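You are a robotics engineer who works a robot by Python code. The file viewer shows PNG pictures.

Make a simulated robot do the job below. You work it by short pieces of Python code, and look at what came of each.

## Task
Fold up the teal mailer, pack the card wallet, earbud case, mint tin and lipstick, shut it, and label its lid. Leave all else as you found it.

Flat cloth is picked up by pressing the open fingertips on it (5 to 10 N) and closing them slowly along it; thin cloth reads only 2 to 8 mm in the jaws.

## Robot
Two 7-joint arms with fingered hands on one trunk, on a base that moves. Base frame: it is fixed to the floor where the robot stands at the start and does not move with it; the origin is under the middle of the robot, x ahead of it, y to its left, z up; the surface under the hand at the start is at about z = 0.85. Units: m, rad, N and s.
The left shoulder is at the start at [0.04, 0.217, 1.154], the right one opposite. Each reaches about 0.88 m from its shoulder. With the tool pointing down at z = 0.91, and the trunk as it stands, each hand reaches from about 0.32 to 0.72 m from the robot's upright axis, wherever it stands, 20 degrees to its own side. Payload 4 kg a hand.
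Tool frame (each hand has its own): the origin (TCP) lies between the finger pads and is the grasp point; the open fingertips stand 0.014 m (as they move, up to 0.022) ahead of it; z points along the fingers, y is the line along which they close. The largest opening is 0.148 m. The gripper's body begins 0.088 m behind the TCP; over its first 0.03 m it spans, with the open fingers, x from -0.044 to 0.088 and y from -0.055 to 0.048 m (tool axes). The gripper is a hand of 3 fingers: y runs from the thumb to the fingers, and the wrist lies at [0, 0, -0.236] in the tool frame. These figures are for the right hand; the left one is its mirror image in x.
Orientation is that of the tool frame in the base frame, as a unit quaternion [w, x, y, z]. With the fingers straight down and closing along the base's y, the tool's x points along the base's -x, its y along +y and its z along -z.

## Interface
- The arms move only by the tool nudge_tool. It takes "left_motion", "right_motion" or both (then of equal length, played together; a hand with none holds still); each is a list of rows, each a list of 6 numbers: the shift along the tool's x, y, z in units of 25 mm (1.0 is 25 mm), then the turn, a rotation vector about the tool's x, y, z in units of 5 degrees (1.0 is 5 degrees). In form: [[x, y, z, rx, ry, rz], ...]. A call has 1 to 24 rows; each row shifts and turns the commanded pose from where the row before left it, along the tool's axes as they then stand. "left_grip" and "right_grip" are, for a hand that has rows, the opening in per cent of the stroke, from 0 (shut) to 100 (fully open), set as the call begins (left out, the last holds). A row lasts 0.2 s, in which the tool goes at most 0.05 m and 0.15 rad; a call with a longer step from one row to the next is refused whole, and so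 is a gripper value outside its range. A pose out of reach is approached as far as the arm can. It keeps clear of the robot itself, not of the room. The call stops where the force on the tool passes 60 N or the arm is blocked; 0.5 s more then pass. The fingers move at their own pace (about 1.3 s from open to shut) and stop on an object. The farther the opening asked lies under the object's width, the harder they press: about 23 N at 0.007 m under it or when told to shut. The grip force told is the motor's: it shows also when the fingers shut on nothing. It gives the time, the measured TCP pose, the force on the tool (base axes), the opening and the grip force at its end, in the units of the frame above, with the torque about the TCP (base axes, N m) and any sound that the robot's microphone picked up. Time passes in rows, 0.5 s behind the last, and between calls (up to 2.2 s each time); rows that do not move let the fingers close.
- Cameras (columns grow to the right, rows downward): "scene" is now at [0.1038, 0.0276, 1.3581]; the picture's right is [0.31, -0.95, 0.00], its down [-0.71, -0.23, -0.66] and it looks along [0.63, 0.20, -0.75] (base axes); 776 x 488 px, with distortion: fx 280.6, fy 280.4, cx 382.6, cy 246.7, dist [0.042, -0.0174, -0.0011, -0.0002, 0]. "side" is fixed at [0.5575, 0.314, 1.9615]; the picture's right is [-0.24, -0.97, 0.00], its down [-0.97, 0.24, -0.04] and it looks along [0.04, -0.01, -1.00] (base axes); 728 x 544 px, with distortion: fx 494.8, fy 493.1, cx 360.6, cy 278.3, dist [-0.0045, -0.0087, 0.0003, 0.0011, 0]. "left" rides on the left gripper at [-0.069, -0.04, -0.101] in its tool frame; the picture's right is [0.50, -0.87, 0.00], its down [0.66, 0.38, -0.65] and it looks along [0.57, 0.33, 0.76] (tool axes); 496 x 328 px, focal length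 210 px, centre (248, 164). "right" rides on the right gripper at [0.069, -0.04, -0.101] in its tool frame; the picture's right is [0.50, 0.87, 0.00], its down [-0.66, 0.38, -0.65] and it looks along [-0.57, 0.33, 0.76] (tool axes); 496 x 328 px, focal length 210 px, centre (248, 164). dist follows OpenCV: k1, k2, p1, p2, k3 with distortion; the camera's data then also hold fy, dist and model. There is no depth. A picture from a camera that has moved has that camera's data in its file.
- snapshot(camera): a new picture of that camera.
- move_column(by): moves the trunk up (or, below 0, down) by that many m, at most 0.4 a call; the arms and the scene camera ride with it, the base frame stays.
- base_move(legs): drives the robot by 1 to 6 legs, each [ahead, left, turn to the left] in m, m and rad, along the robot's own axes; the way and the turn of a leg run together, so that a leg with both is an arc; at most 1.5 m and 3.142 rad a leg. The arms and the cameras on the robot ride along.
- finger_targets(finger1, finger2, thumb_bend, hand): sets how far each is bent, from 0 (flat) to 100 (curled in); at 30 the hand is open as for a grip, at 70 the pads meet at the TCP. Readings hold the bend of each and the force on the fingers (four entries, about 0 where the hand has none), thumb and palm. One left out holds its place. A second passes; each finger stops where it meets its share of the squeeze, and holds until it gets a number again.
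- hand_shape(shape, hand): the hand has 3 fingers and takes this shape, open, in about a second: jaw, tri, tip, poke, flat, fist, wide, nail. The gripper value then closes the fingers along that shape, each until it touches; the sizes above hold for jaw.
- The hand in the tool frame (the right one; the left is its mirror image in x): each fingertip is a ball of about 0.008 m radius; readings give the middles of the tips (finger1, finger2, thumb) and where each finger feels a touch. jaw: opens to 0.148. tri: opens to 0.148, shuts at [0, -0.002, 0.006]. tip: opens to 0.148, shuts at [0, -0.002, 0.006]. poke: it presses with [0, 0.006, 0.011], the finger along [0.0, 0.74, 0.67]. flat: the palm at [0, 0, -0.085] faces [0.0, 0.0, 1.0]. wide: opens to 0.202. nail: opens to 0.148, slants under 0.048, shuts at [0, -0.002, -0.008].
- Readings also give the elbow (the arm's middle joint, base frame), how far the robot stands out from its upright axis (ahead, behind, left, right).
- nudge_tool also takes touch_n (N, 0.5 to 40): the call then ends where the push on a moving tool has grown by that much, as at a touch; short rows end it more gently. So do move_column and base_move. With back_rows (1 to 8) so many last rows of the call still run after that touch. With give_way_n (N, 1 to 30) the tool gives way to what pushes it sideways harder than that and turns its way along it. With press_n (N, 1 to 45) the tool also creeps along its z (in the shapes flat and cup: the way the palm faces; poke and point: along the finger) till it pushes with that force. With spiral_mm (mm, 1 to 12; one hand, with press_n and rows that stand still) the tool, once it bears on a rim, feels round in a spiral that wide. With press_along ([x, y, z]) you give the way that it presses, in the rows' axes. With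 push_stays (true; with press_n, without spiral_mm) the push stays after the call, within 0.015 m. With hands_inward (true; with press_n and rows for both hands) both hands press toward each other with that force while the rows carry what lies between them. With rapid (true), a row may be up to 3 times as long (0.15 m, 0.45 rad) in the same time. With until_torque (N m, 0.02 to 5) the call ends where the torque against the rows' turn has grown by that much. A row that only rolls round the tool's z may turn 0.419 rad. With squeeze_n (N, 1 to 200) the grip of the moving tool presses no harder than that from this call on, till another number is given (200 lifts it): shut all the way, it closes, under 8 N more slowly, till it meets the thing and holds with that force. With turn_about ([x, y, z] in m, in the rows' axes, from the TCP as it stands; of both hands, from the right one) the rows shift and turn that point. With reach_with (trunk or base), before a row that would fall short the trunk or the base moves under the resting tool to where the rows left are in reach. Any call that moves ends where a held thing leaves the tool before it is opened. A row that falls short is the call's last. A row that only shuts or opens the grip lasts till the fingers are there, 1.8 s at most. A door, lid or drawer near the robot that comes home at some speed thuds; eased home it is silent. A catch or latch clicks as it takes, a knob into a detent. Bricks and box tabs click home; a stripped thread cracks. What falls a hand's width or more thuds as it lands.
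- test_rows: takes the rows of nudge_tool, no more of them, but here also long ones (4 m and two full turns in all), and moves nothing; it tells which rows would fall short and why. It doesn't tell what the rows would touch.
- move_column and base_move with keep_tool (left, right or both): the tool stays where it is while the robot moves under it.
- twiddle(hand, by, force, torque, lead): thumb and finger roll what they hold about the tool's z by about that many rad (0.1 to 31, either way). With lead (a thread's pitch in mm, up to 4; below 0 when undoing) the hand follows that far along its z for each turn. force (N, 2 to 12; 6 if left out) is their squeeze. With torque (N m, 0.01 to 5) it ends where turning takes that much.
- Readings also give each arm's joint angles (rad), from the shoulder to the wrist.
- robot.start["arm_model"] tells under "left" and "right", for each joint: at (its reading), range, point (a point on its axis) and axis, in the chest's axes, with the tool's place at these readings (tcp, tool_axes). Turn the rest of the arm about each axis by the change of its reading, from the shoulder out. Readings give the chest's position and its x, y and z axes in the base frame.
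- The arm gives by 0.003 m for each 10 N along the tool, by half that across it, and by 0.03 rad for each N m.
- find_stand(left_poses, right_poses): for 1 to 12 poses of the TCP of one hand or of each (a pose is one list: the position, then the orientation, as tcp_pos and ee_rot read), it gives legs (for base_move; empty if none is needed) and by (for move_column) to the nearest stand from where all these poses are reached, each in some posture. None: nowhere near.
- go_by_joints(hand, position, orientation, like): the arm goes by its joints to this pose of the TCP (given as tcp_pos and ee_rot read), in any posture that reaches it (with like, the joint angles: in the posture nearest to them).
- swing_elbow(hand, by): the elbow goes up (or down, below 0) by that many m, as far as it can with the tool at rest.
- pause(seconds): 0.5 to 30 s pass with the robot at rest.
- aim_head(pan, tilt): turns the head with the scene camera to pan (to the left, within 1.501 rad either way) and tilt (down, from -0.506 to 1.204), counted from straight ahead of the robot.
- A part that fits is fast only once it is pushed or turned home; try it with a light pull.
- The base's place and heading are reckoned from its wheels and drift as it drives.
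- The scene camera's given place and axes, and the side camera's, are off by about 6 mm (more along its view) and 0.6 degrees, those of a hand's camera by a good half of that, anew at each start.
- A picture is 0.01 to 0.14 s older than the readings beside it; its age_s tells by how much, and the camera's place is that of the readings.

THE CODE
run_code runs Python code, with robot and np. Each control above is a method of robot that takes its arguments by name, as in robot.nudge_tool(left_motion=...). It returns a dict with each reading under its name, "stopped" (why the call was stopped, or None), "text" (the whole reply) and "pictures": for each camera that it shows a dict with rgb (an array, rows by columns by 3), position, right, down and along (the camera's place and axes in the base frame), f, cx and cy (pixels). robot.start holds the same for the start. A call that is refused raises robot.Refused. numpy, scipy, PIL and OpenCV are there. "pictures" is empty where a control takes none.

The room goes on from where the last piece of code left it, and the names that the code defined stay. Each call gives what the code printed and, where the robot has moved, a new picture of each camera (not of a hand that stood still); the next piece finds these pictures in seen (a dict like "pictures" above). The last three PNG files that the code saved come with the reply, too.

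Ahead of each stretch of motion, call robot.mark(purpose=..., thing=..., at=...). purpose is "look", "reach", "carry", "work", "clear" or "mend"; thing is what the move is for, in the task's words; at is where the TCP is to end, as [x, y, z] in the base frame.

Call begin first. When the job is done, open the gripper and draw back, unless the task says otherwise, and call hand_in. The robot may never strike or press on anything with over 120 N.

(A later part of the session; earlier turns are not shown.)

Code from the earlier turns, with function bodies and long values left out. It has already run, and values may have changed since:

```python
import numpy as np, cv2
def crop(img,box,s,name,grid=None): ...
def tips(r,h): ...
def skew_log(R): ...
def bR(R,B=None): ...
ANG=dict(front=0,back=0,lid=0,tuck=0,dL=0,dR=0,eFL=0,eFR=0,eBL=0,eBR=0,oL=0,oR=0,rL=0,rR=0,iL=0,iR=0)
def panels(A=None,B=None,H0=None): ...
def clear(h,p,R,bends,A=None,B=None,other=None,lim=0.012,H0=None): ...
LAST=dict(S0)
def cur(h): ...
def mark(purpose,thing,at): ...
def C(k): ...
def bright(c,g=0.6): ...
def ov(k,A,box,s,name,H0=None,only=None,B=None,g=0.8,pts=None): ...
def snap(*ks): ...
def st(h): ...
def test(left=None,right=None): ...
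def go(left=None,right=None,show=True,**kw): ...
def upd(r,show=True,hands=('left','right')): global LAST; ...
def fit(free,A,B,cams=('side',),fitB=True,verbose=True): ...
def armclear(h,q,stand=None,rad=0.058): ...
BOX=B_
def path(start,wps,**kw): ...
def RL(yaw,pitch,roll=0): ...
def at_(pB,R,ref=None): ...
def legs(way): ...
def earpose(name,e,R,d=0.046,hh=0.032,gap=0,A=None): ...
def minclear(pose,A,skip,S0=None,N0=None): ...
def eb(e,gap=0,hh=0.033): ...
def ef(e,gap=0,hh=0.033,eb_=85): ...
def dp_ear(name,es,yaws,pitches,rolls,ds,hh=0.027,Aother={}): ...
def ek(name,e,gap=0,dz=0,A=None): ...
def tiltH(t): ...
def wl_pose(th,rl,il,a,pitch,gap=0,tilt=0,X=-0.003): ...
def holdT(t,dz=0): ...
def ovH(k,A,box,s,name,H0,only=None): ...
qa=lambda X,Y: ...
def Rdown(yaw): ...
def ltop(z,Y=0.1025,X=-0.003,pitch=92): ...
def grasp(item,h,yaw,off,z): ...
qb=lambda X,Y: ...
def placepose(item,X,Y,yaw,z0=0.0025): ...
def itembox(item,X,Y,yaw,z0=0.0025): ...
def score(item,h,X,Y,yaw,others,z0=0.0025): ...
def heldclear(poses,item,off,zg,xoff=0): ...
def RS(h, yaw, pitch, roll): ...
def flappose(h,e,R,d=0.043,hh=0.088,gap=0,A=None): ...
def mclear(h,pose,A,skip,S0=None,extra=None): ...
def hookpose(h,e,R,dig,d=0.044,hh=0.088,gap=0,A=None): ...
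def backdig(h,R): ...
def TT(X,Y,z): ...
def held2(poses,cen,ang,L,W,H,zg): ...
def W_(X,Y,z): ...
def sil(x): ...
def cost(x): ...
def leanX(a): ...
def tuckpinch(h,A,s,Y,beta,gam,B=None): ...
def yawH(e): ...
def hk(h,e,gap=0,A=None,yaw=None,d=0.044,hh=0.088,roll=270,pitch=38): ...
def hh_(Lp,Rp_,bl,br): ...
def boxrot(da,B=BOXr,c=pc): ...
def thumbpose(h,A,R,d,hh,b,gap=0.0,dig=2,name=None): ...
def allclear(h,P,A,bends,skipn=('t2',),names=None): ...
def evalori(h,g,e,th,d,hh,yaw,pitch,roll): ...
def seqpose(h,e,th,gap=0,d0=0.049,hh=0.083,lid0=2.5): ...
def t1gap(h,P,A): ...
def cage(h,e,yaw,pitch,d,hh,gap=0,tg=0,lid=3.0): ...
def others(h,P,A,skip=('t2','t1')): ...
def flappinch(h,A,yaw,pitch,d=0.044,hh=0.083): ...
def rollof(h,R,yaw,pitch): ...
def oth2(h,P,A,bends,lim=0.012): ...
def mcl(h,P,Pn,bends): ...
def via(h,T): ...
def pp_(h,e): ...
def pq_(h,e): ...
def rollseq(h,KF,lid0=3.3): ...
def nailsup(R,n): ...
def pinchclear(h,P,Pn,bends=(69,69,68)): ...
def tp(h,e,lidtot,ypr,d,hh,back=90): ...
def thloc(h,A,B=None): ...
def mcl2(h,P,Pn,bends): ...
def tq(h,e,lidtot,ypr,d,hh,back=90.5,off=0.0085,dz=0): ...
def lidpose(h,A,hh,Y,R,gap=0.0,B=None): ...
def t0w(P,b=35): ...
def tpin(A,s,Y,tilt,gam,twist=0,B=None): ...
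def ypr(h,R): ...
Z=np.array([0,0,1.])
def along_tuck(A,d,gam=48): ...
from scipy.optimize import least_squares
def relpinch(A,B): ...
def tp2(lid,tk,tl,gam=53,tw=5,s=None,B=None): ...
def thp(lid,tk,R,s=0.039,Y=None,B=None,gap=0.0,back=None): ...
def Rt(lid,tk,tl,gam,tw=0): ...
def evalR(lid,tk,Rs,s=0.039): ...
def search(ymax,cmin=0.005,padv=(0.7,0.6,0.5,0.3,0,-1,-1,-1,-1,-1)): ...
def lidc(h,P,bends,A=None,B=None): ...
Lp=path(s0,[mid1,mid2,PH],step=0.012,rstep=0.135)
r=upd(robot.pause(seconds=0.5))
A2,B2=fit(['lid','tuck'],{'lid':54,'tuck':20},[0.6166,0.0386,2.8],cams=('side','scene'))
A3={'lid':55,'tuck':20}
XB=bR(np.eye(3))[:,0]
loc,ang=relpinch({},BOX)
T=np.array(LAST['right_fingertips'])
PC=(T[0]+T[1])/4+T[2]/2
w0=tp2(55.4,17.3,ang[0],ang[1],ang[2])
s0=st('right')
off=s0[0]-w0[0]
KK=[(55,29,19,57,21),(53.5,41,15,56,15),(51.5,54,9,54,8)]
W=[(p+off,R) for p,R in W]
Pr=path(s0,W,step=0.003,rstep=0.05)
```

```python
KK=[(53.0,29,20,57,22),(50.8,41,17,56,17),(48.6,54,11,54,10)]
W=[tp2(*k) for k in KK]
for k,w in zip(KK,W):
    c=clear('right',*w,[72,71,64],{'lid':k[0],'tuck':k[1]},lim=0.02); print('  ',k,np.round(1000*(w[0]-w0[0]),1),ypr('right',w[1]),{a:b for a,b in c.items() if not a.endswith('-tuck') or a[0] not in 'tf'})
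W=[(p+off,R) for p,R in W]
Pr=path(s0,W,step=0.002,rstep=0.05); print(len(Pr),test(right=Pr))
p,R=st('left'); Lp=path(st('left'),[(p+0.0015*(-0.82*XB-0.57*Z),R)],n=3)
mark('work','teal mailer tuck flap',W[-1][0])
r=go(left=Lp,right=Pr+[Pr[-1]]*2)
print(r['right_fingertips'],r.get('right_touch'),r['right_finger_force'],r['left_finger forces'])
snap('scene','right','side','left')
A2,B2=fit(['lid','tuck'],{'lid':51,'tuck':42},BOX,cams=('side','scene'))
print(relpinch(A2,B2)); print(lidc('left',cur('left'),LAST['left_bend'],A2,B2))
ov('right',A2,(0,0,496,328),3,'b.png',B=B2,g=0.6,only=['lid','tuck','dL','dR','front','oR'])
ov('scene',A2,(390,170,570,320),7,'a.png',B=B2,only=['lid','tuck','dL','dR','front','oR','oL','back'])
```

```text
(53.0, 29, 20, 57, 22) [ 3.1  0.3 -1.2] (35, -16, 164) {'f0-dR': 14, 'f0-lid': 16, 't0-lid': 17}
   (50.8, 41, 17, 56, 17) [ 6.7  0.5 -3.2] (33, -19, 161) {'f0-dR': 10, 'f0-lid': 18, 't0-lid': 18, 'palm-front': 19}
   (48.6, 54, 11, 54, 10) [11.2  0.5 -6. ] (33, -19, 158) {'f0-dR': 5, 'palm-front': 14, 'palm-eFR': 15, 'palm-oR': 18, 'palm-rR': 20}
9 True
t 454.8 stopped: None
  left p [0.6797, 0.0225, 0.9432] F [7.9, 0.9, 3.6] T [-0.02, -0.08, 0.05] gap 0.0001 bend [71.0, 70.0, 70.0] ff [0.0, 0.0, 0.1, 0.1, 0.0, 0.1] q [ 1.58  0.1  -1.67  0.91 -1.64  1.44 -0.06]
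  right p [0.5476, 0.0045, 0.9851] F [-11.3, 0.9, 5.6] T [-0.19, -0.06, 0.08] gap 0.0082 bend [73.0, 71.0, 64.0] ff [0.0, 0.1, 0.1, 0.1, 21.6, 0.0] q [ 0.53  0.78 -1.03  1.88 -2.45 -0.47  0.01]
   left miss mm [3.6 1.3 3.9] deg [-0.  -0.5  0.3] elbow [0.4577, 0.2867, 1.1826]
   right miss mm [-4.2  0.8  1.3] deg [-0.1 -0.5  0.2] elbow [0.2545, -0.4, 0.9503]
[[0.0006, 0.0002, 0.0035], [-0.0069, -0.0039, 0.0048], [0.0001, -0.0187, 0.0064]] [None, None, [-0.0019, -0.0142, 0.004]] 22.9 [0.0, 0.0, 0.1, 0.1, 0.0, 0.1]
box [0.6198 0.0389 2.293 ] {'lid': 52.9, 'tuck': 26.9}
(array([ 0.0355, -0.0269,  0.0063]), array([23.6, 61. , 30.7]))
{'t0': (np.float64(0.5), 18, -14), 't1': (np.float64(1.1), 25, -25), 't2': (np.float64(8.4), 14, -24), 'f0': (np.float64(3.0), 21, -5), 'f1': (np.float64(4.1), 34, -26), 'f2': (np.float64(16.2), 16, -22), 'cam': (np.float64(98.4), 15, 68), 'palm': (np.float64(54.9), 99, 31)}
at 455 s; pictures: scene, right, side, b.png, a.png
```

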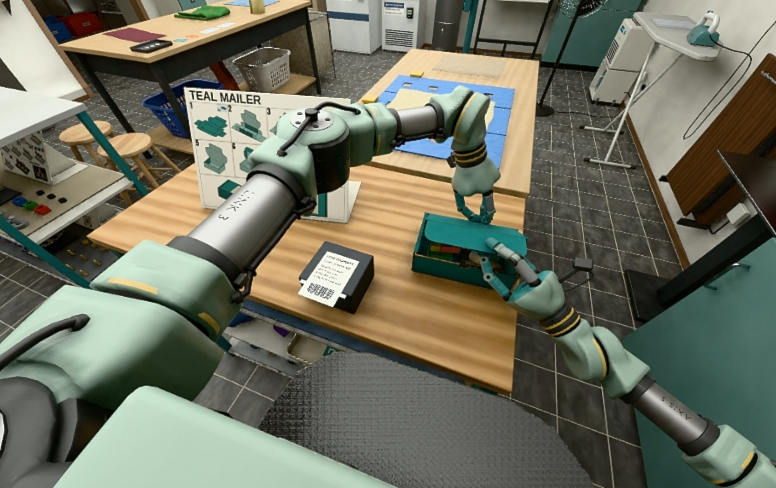

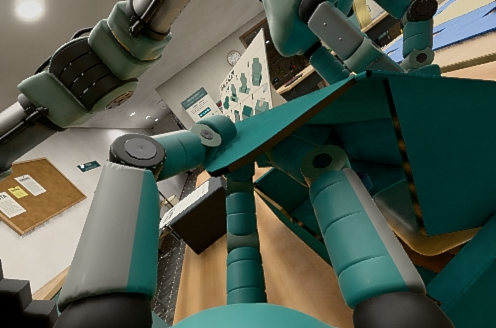

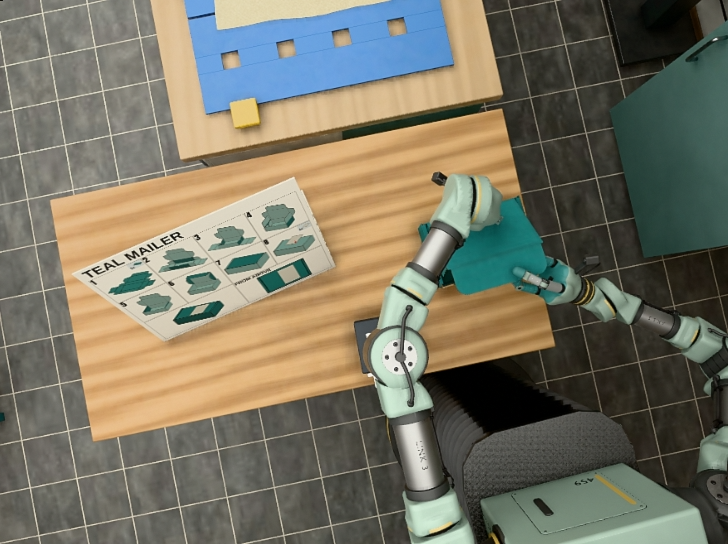

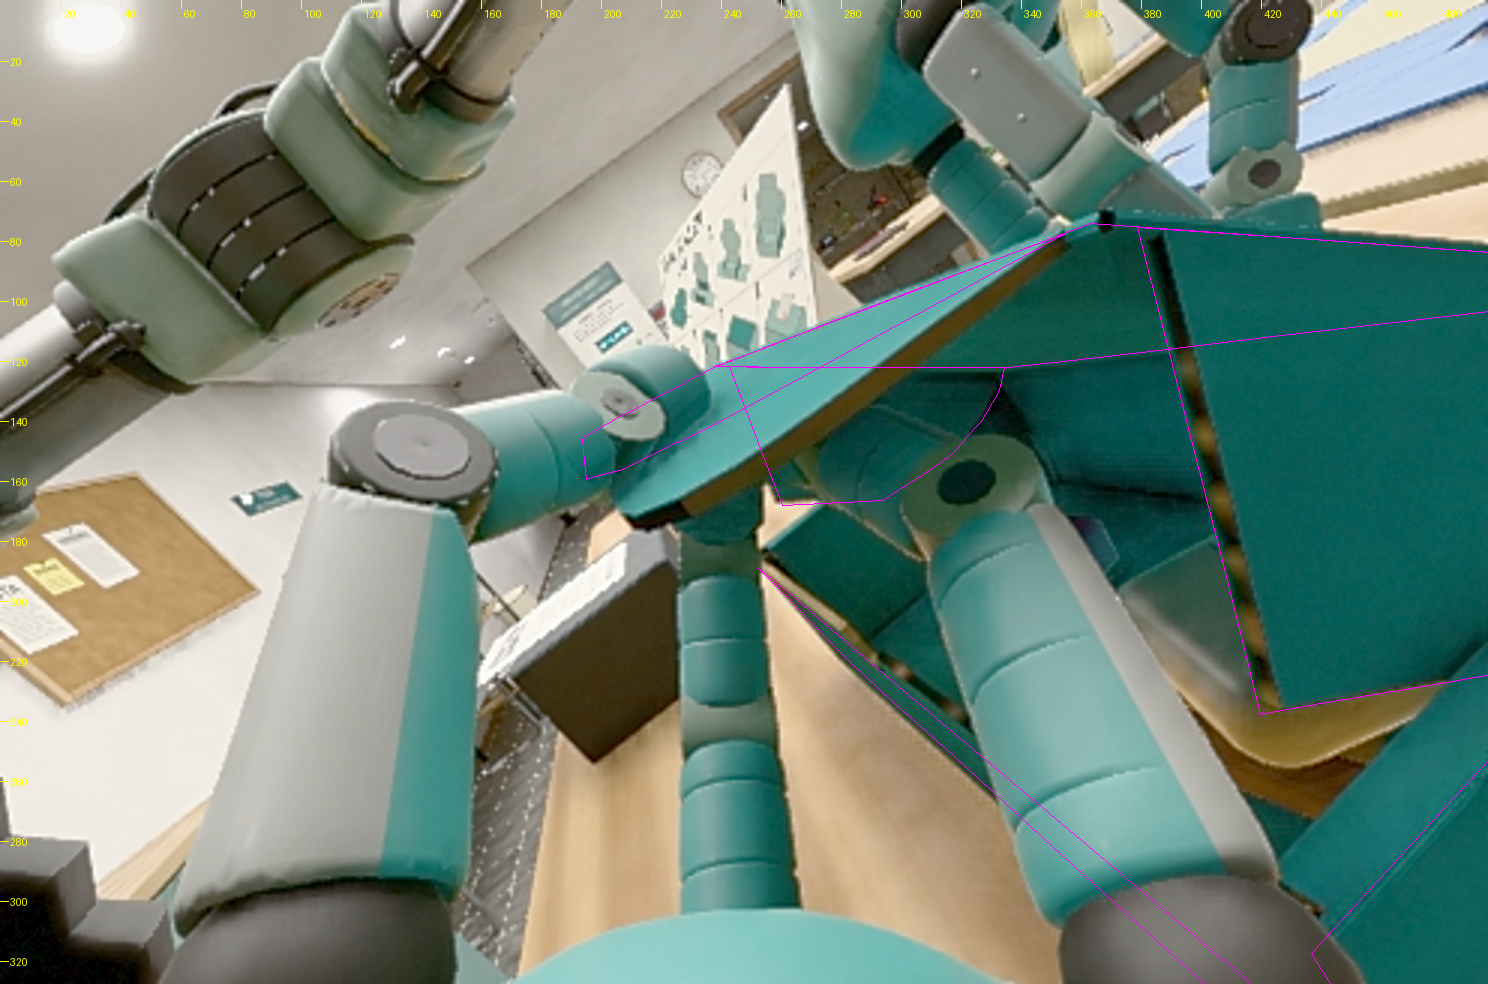

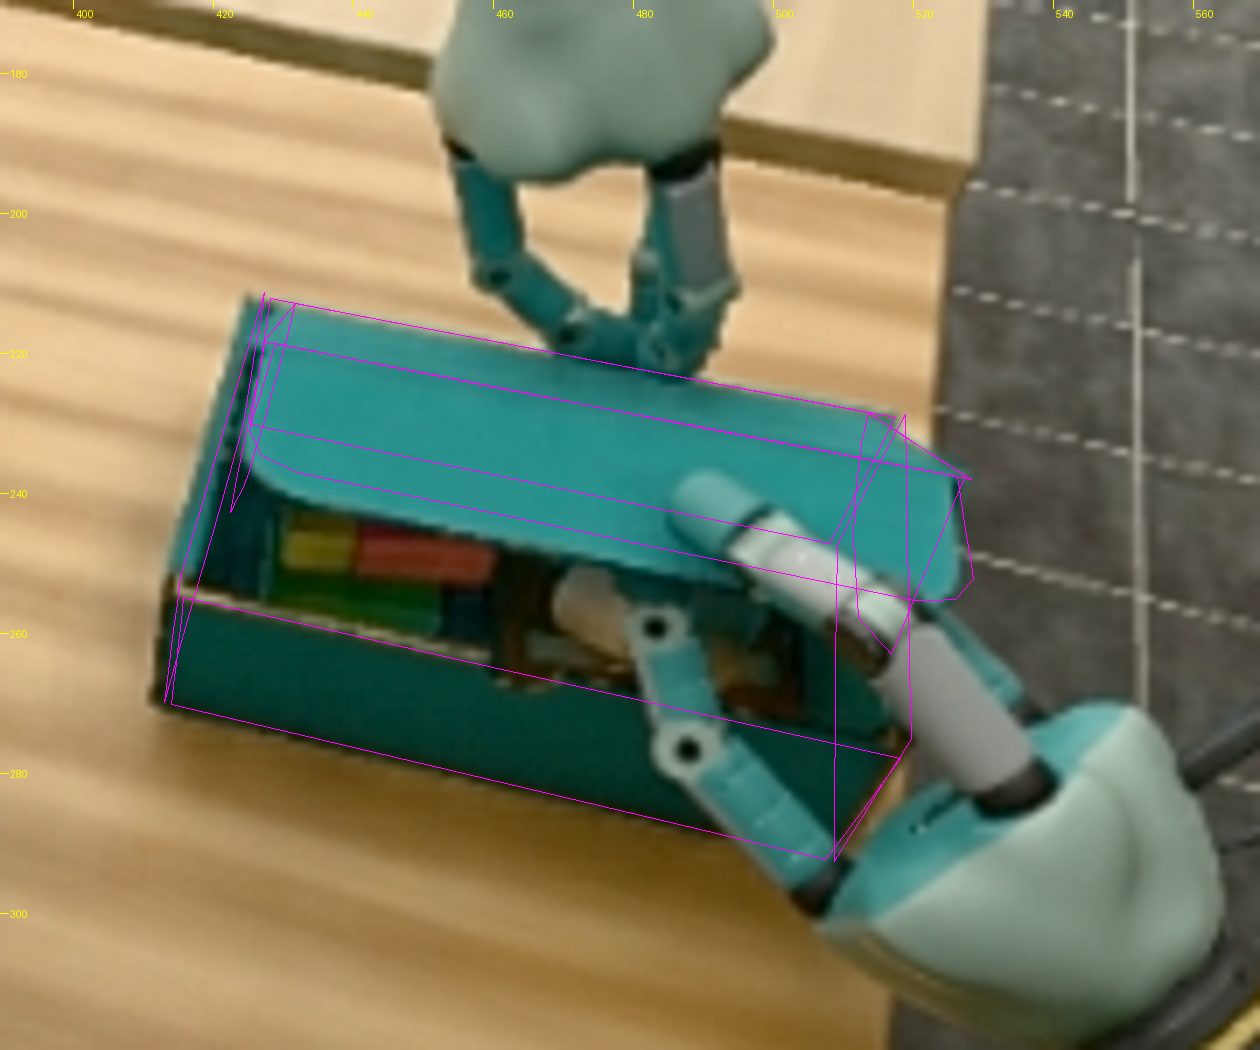

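```python
BOX[:]=[0.6198,0.0389,2.3]; ANG.update({'back':91,'lid':52.9,'tuck':36})
XB=bR(np.eye(3))[:,0]; YB=bR(np.eye(3))[:,1]
loc,ang=relpinch({},BOX); print(loc,ang)
ov('right',{},(0,0,496,328),3,'b.png',g=0.6,only=['lid','tuck','dL','dR','front','oR'])
T=np.array(LAST['right_fingertips']); PC=(T[0]+T[1])/4+T[2]/2; S_,Y_=float(loc[0]),float(loc[1]); print(PC)
w0=tp2(52.9,36,ang[0],ang[1],ang[2]); s0=st('right'); off=s0[0]-w0[0]; print(np.round(1000*off,1),np.round(np.degrees(skew_log(w0[1]@s0[1].T)),1))
def tp3(lid,tk,y,p,r_):
    R=RS('right',y,p,r_); M,_=panels({'lid':lid,'tuck':tk})['tuck']
    return (M[:3,3]+M[:3,0]*S_+M[:3,1]*Y_-R@PC,R)
def rel(lid,tk,R):
    o=least_squares(lambda x:skew_log(tpin({'lid':lid,'tuck':tk},0.04,0,x[0],x[1],x[2])[1].T@R),[10,48,0]); return np.round(o.x)
print(ypr('right',s0[1]))
for k in [(51.5,50,35,-17,158),(50,63,38,-14,159),(49,75,42,-10,162),(49,75,44,-8,166),(49,80,44,-8,162)]:
    w=tp3(*k); print(k,np.round(1000*(w[0]-w0[0]),1),rel(k[0],k[1],w[1]))
    for b in ([73,71,64],[64,58,64]):
        c=clear('right',*w,b,{'lid':k[0],'tuck':k[1]},lim=0.016); print('      ',{a:b for a,b in c.items() if a not in('t2-tuck','f2-tuck')})
```

```text
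[ 0.036  -0.0269  0.0005] [19.  57.9 22.2]
[-0.0015 -0.0103  0.0053]
[ 4.1 -0.5 -1.7] [ 0.  -0.6  0.2]
(33, -19, 158)
(51.5, 50, 35, -17, 158) [ 2.4 -0.3 -5.2] [10. 53. 12.]
       {'t0-tuck': 2, 't1-tuck': 5, 'f0-tuck': 6, 'f0-dR': 7, 'f1-tuck': 10}
       {'f0-dR': 1, 't0-tuck': 6, 'f0-tuck': 9, 't0-lid': 14, 'f0-lid': 15}
(50, 63, 38, -14, 159) [ 6.1 -0.6 -9.2] [-1. 50.  2.]
       {'t0-tuck': 4, 't1-tuck': 5, 'f0-dR': 6, 'f0-tuck': 7, 'f1-tuck': 8}
       {'f0-dR': 0, 't0-tuck': 9, 'f0-tuck': 12}
(49, 75, 42, -10, 162) [  9.8  -0.8 -13.4] [-14.  49.  -8.]
       {'t1-tuck': 3, 'f1-tuck': 4, 't0-tuck': 5, 'f0-dR': 5, 'f0-tuck': 7}
       {'f0-dR': 0, 't0-tuck': 12, 't1-tuck': 12, 'f0-tuck': 14, 'f1-tuck': 14}
(49, 75, 44, -8, 166) [  9.   -0.6 -13.6] [-16.  48. -11.]
       {'f1-tuck': 3, 't1-tuck': 3, 't0-tuck': 5, 'f0-tuck': 7, 'f0-dR': 8}
       {'f0-dR': 3, 't1-tuck': 10, 't0-tuck': 12, 'f1-tuck': 13, 'f0-tuck': 14}
(49, 80, 44, -8, 162) [ 11.3  -1.  -15.8] [-20.  49. -11.]
       {'f1-tuck': 2, 't1-tuck': 3, 't0-tuck': 5, 'f0-dR': 5, 'f0-tuck': 7}
       {'f0-dR': 0, 't1-tuck': 10, 'f0-tuck': 12, 't0-tuck': 12, 'f1-tuck': 13, 'f1-front': 14}
at 455 s; pictures: scene, side, b.png
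```

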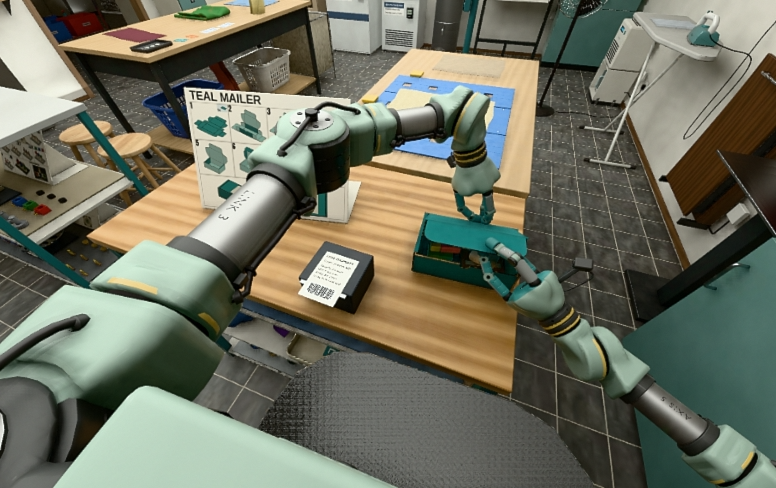

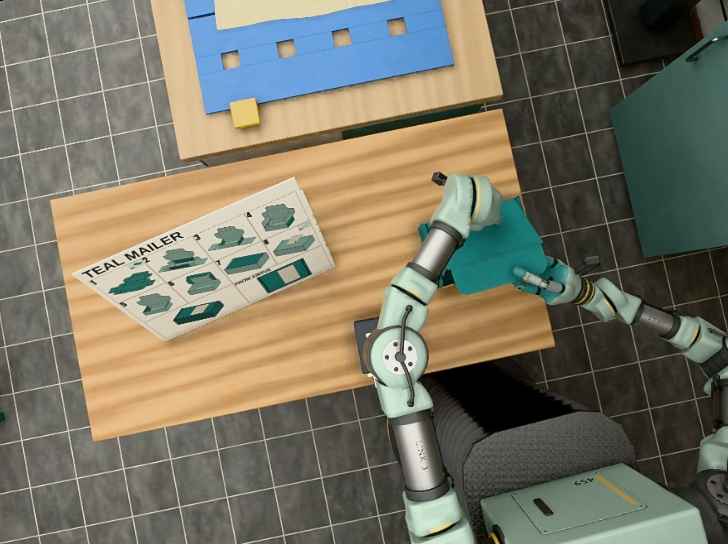

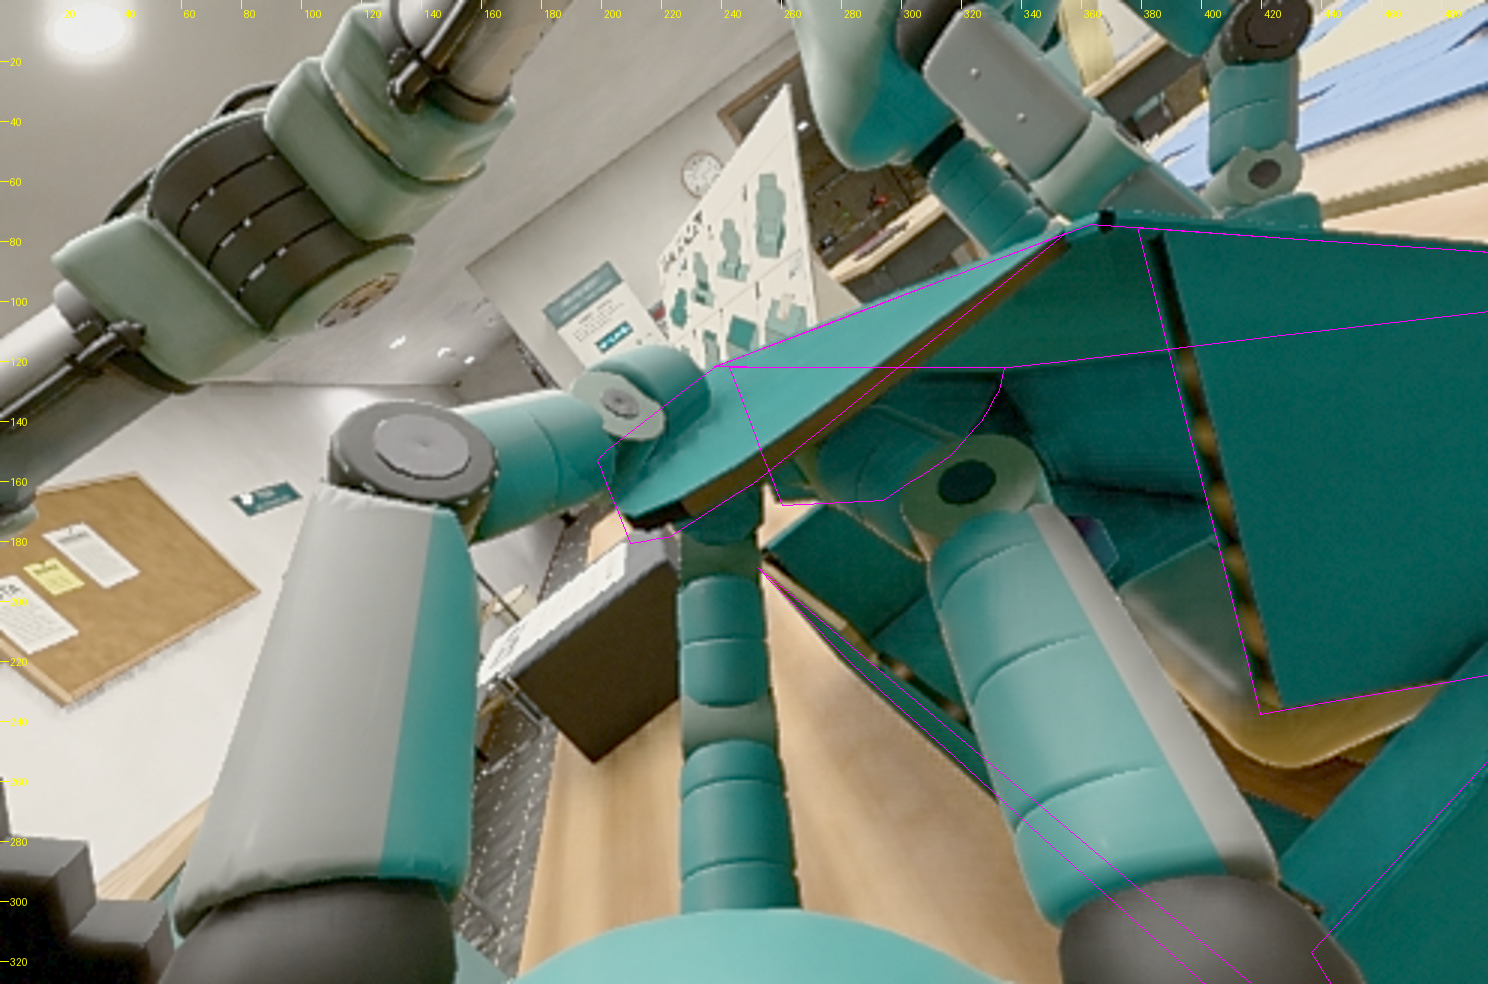

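```python
KK=[(51.5,50,36,-17,159),(50,63,40,-13,161),(49,75,44,-9,165)]
W=[tp3(*k) for k in KK]; W=[(p+off*f,R) for (p,R),f in zip(W,(1,0.9,0.8))]
Pr=path(s0,W,step=0.0028,rstep=0.05); print(len(Pr),test(right=Pr))
mark('work','teal mailer tuck flap',W[-1][0])
r=go(right=Pr+[Pr[-1]]*2)
print(r['right_fingertips'],r.get('right_touch'),r['right_finger_force'],r['left_finger forces'])
snap('scene','right','side','left')
A2,B2=fit(['lid'],{'lid':49,'tuck':73},BOX,cams=('side','scene'))
print(relpinch(A2,B2)); print(lidc('left',cur('left'),LAST['left_bend'],A2,B2))
ov('right',A2,(0,0,496,328),3,'b.png',B=B2,g=0.6,only=['lid','tuck','dL','dR','front','oR'])
ov('scene',A2,(390,170,570,320),7,'a.png',B=B2,only=['lid','tuck','dL','dR','front','oR','oL','back'])
ov('side',A2,(410,180,580,310),7,'c.png',B=B2,only=['lid','tuck','dL','dR','front','oR','oL'])
```

```text
8 True
t 456.9 stopped: None
  ( left [0.679, 0.0236, 0.9445] F [7.6, 1.5, 7.2] )
  right p [0.5575, 0.0059, 0.973] F [-9.9, 2.8, 4.6] T [-0.06, -0.29, 0.04] gap 0.0093 bend [73.0, 72.0, 64.0] ff [0.0, 0.0, 0.0, 0.0, 27.4, 0.1] q [ 0.28  0.64 -0.68  2.05 -2.46  0.07 -0.29]
   right miss mm [-2.6  2.4  2.3] deg [ 0.2 -1.   0.4] elbow [0.2041, -0.3661, 0.8953]
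[[0.0032, -0.0012, 0.0039], [-0.0055, -0.0022, 0.0053], [0.0001, -0.0152, 0.0039]] [None, None, [0.0009, -0.0121, 0.0061]] 23.2 [0.0, 0.1, 0.0, 0.0, 0.0, 0.0]
box [0.6193 0.0389 2.226 ] {'lid': 47.3, 'tuck': 73.0}
(array([ 0.0387, -0.0267,  0.005 ]), array([-11.9,  47. ,  -7.1]))
{'t0': (np.float64(-0.5), 20, -13), 't1': (np.float64(-0.5), 27, -24), 't2': (np.float64(7.8), 17, -23), 'f0': (np.float64(1.7), 23, -4), 'f1': (np.float64(1.6), 36, -25), 'f2': (np.float64(15.3), 19, -21), 'cam': (np.float64(97.2), 27, 69), 'palm': (np.float64(45.8), 106, 33)}
at 457 s; pictures: scene, right, side, b.png, a.png, c.png
```

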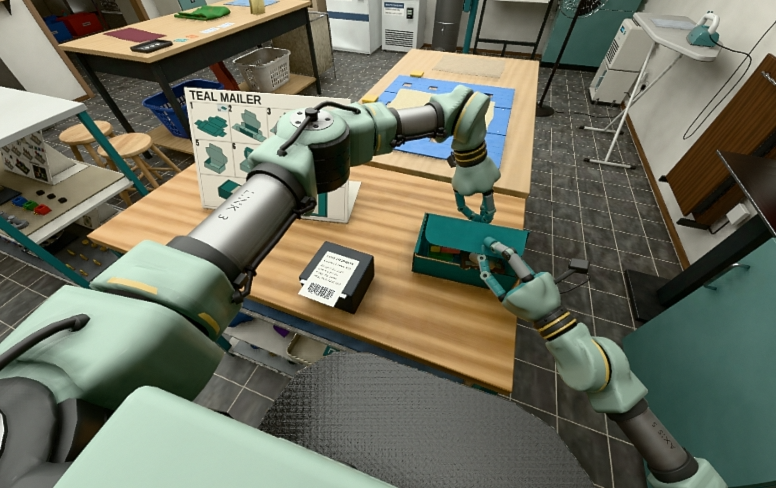

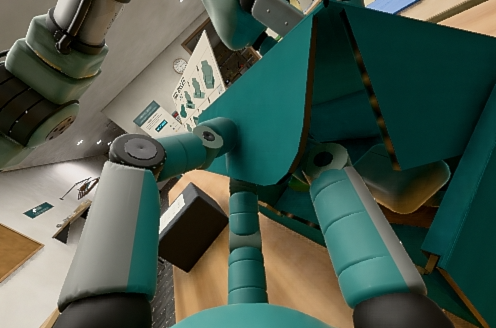

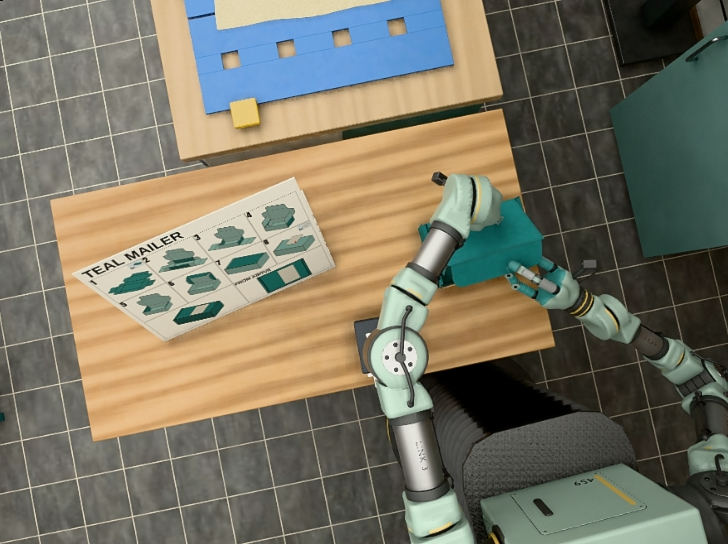

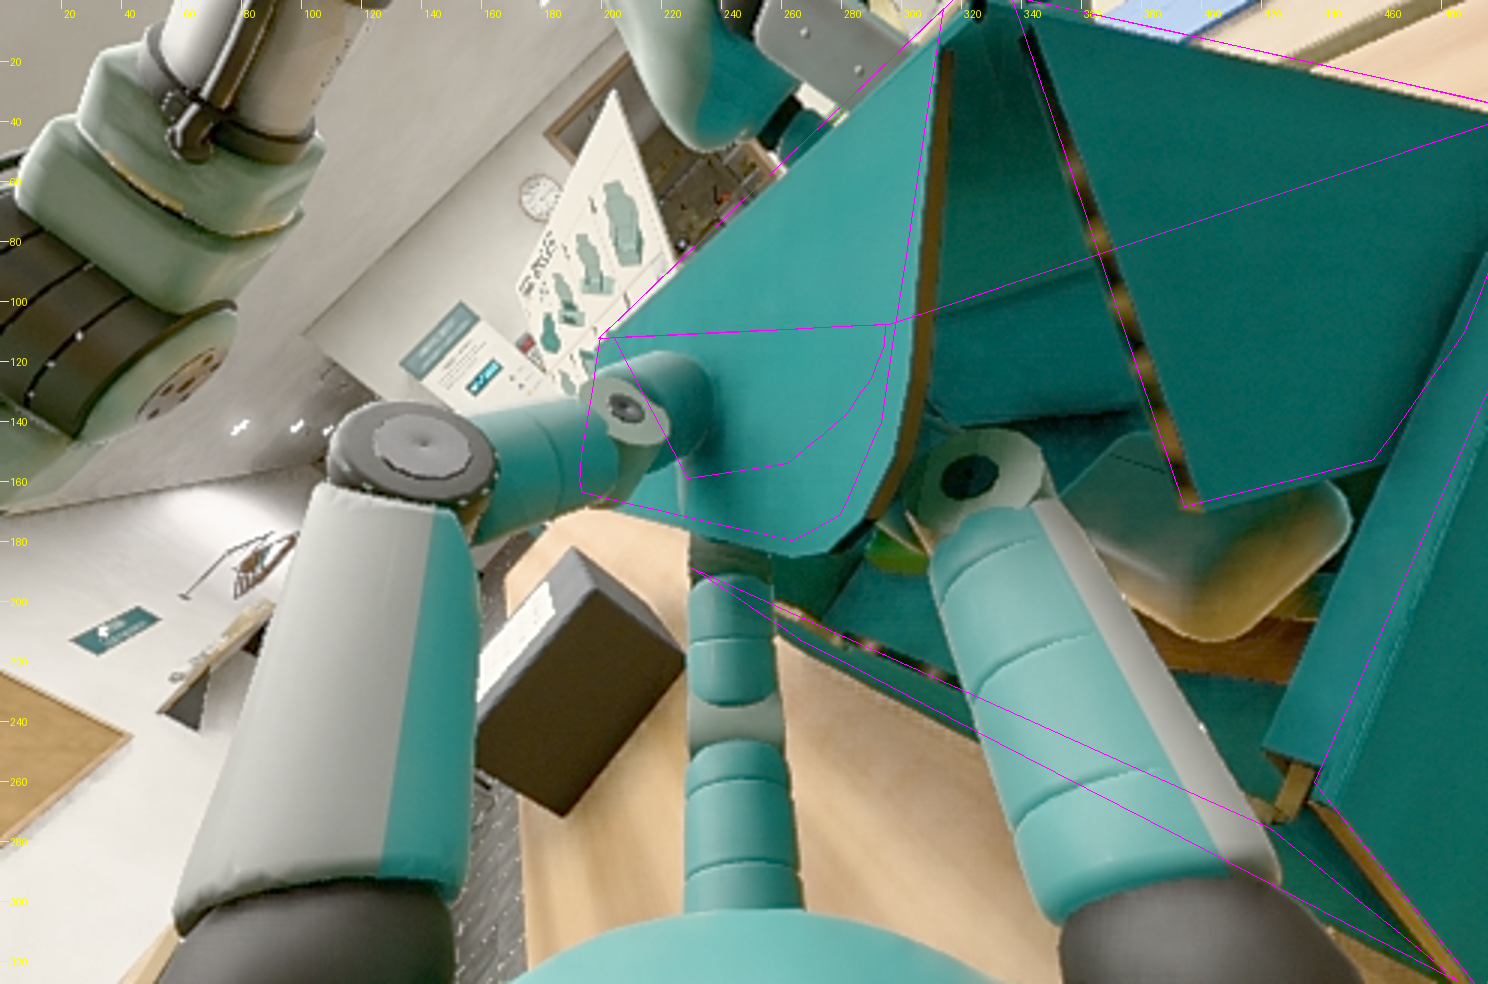

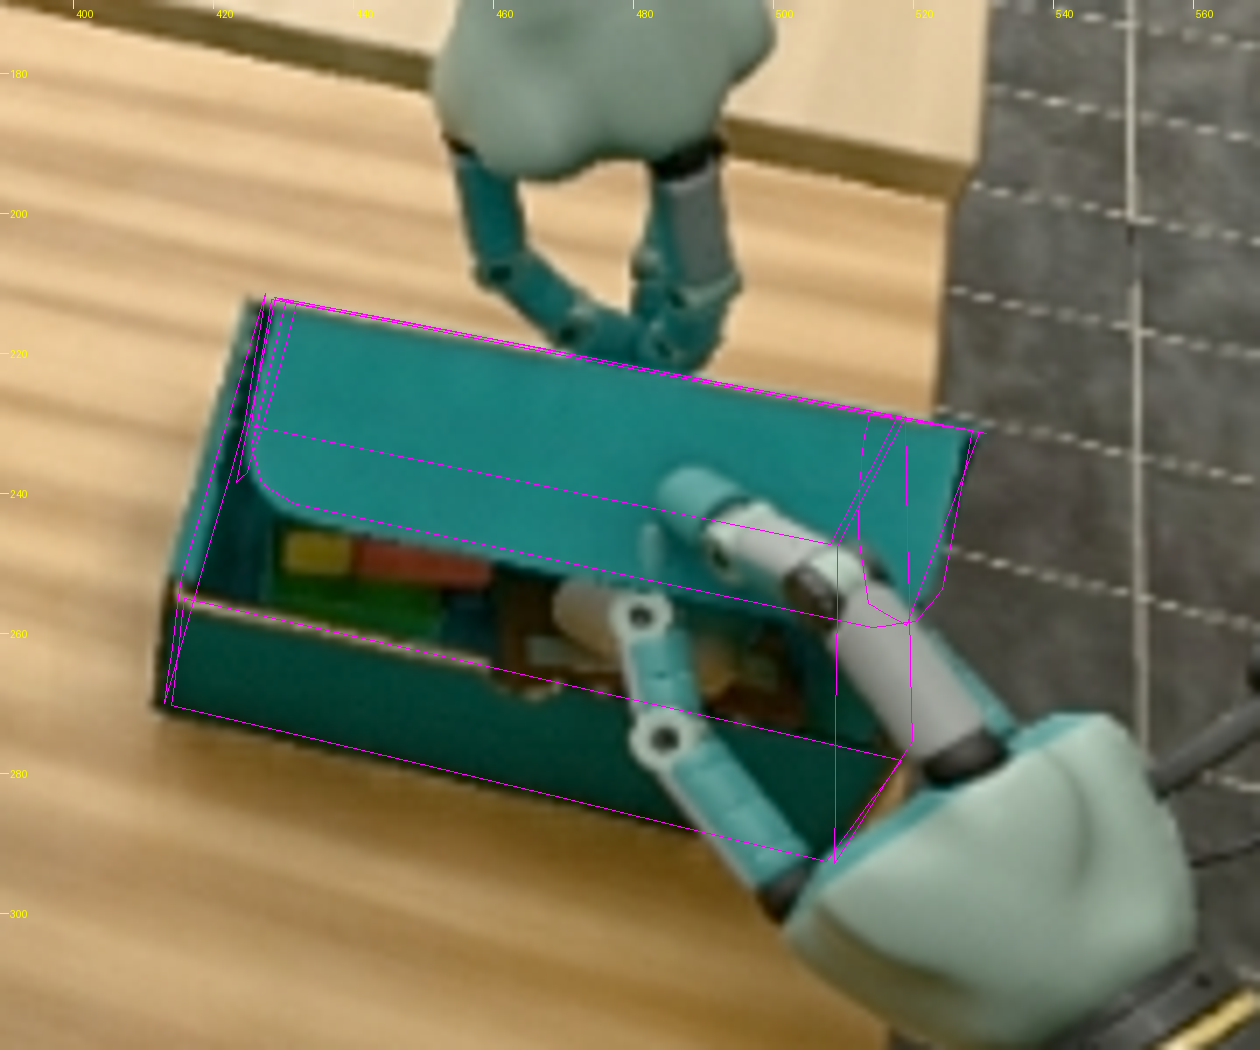

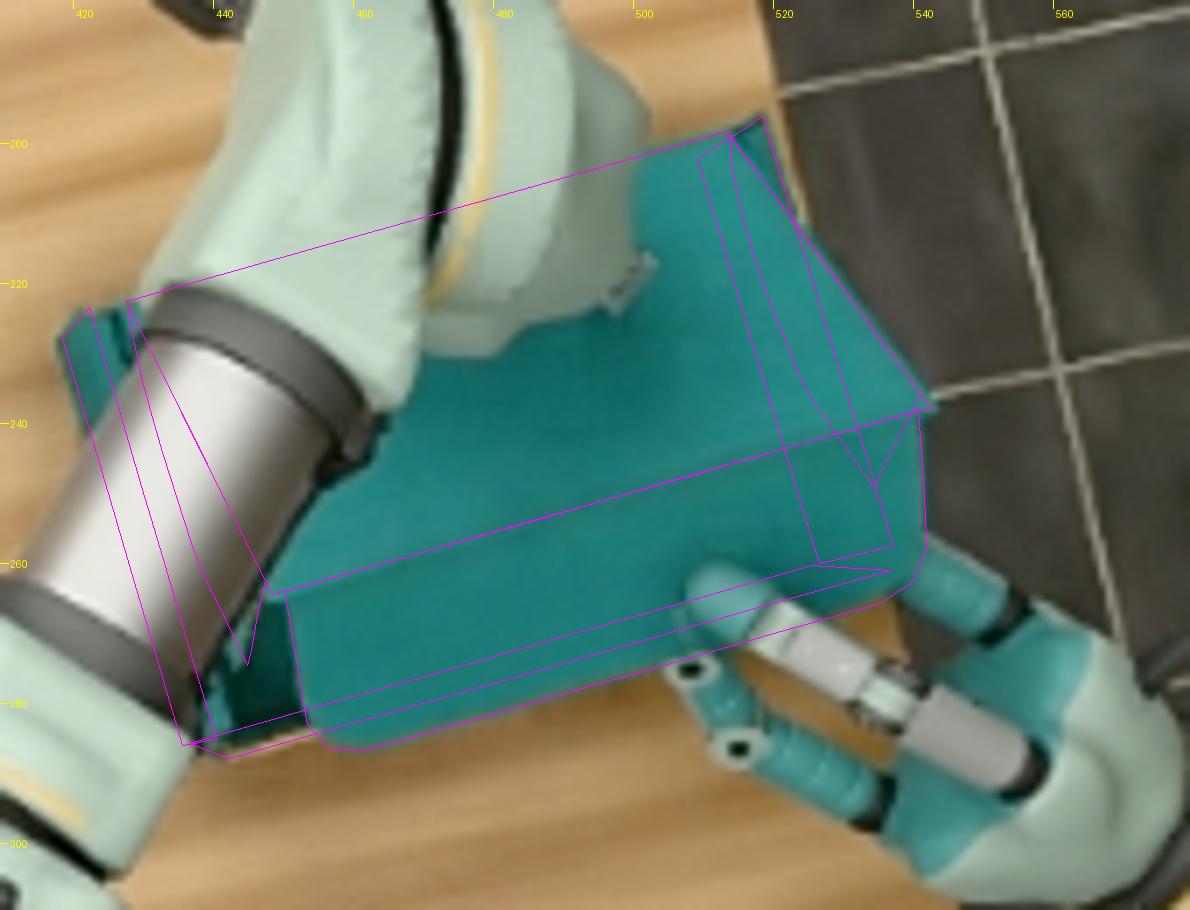

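```python
BOX[:]=[0.6196,0.0389,2.25]
for lid,tk in ((48,77),(48.3,78),(48,79)):
    print(lid,tk,relpinch({'lid':lid,'tuck':tk},BOX))
ANG.update({'lid':48.2,'tuck':78})
ov('right',{},(0,0,496,328),3,'b.png',g=0.6,only=['lid','tuck','dL','dR','front','oR'])
M,_=panels()['tuck']; print('thumb',np.round(M[:3,:3].T@(tips(LAST,'right')[2]-M[:3,3]),4),ypr('right',cur('right')[1]))
for b in ([73,72,64],[66,58,64],[62,54,64]):
    print(b,{a:v for a,v in clear('right',*cur('right'),b,lim=0.016).items()})
TB=np.array([0,-0.0152,0.0045]); Y_=-0.027
K3=[(49,80,46,-5,169,[64,55]),(49,84,50,4,178,[64,55]),(49,84,50,4,178,[52,48]),(49,89,54,14,188,[50,48]),(49.5,95,57,24,200,[50,48]),(52,101,59,31,211,[50,48]),(58,103,60,35,218,[50,48]),(64,103,60,37,220,[50,48]),(68,103,60,37,220,[50,48])]
W3=[]
for lid,tk,y,p,ro,b in K3:
    w=thp(lid,tk,RS('right',y,p,ro),s=0.036); W3.append(w); A={'lid':lid,'tuck':tk}
    c=clear('right',*w,b+[64],A,other=('left',*cur('left'),[70,70,70]),lim=0.014)
    print((lid,tk,y,p,ro,b),np.round(w[1].T@panels(A)['tuck'][0][:3,2],2),{a:v for a,v in c.items() if a not in('t2-tuck',)})
Pr=path(st('right'),W3,step=0.01,rstep=0.1); print(len(Pr),test(right=Pr[:24]))
```

```text
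48 77 (array([ 0.0376, -0.0266,  0.0013]), array([-15.1,  47.8, -10.6]))
48.3 78 (array([ 0.0369, -0.0266,  0.0003]), array([-16. ,  48. , -11.6]))
48 79 (array([ 0.0376, -0.0266, -0.0001]), array([-16.4,  48.2, -12.2]))
thumb [ 0.0347 -0.0268 -0.006 ] (43, -10, 164)
[73, 72, 64] {'t2-tuck': 0, 'f1-tuck': 1, 't1-tuck': 2, 'f2-tuck': 4, 't0-tuck': 4, 'f0-tuck': 6, 'f0-dR': 7}
[66, 58, 64] {'t2-tuck': 0, 'f0-dR': 3, 'f2-tuck': 4, 't0-tuck': 9, 't1-tuck': 9, 'f0-tuck': 11, 'f1-tuck': 12}
[62, 54, 64] {'f0-dR': -1, 't2-tuck': 0, 'f2-tuck': 4, 't1-tuck': 13, 't0-tuck': 14, 'f0-tuck': 15, 'f1-front': 16}
(49, 80, 46, -5, 169, [64, 55]) [0.29 0.87 0.39] {'f2-tuck': 7, 't1-tuck': 8, 'f0-dR': 8, 'f0-tuck': 9, 't0-tuck': 9, 'f1-tuck': 14}
(49, 84, 50, 4, 178, [64, 55]) [0.42 0.7  0.58] {'f0-tuck': 4, 'f2-tuck': 7, 't0-tuck': 7, 't1-tuck': 7, 'f1-tuck': 14}
(49, 84, 50, 4, 178, [52, 48]) [0.42 0.7  0.58] {'f0-dR': 3, 'f2-tuck': 7}
(49, 89, 54, 14, 188, [50, 48]) [0.51 0.42 0.75] {'f2-tuck': 9, 'f0-front': 12, 'f0-tuck': 12, 'f0-dR': 12}
(49.5, 95, 57, 24, 200, [50, 48]) [0.5  0.07 0.86] {'f0-front': 7, 't0-front': 9, 'f2-tuck': 9, 't0-tuck': 11, 'f0-tuck': 12}
(52, 101, 59, 31, 211, [50, 48]) [ 0.39 -0.26  0.89] {'t0-front': 1, 'f0-front': 5, 'f2-tuck': 7}
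(58, 103, 60, 35, 218, [50, 48]) [ 0.24 -0.47  0.85] {'f2-tuck': 5, 't0-front': 7, 'f0-front': 13}
(64, 103, 60, 37, 220, [50, 48]) [ 0.15 -0.58  0.8 ] {'f2-tuck': 3, 't0-front': 14}
(68, 103, 60, 37, 220, [50, 48]) [ 0.12 -0.63  0.77] {'f2-tuck': 2, 't2-front': 7, 'f2-front': 13, 'f2-lid': 13}
right hand would fall short: row 7, 8, 9, 10, 11, 12, 13, 14, 15 (row 7: joint 5 at its end (1 is at the shoulder); short by 0.001 m and 0.07 rad; another posture of the arm reaches the last pose; with reach_with the robot looks for a place from which the rows are in reach)
right fingertips at the last pose, as now bent (base frame): [[0.538, 0.01, 0.921], [0.538, 0.018, 0.925], [0.548, 0.008, 0.931]]
18 False
at 457 s; pictures: scene, side, b.png
```

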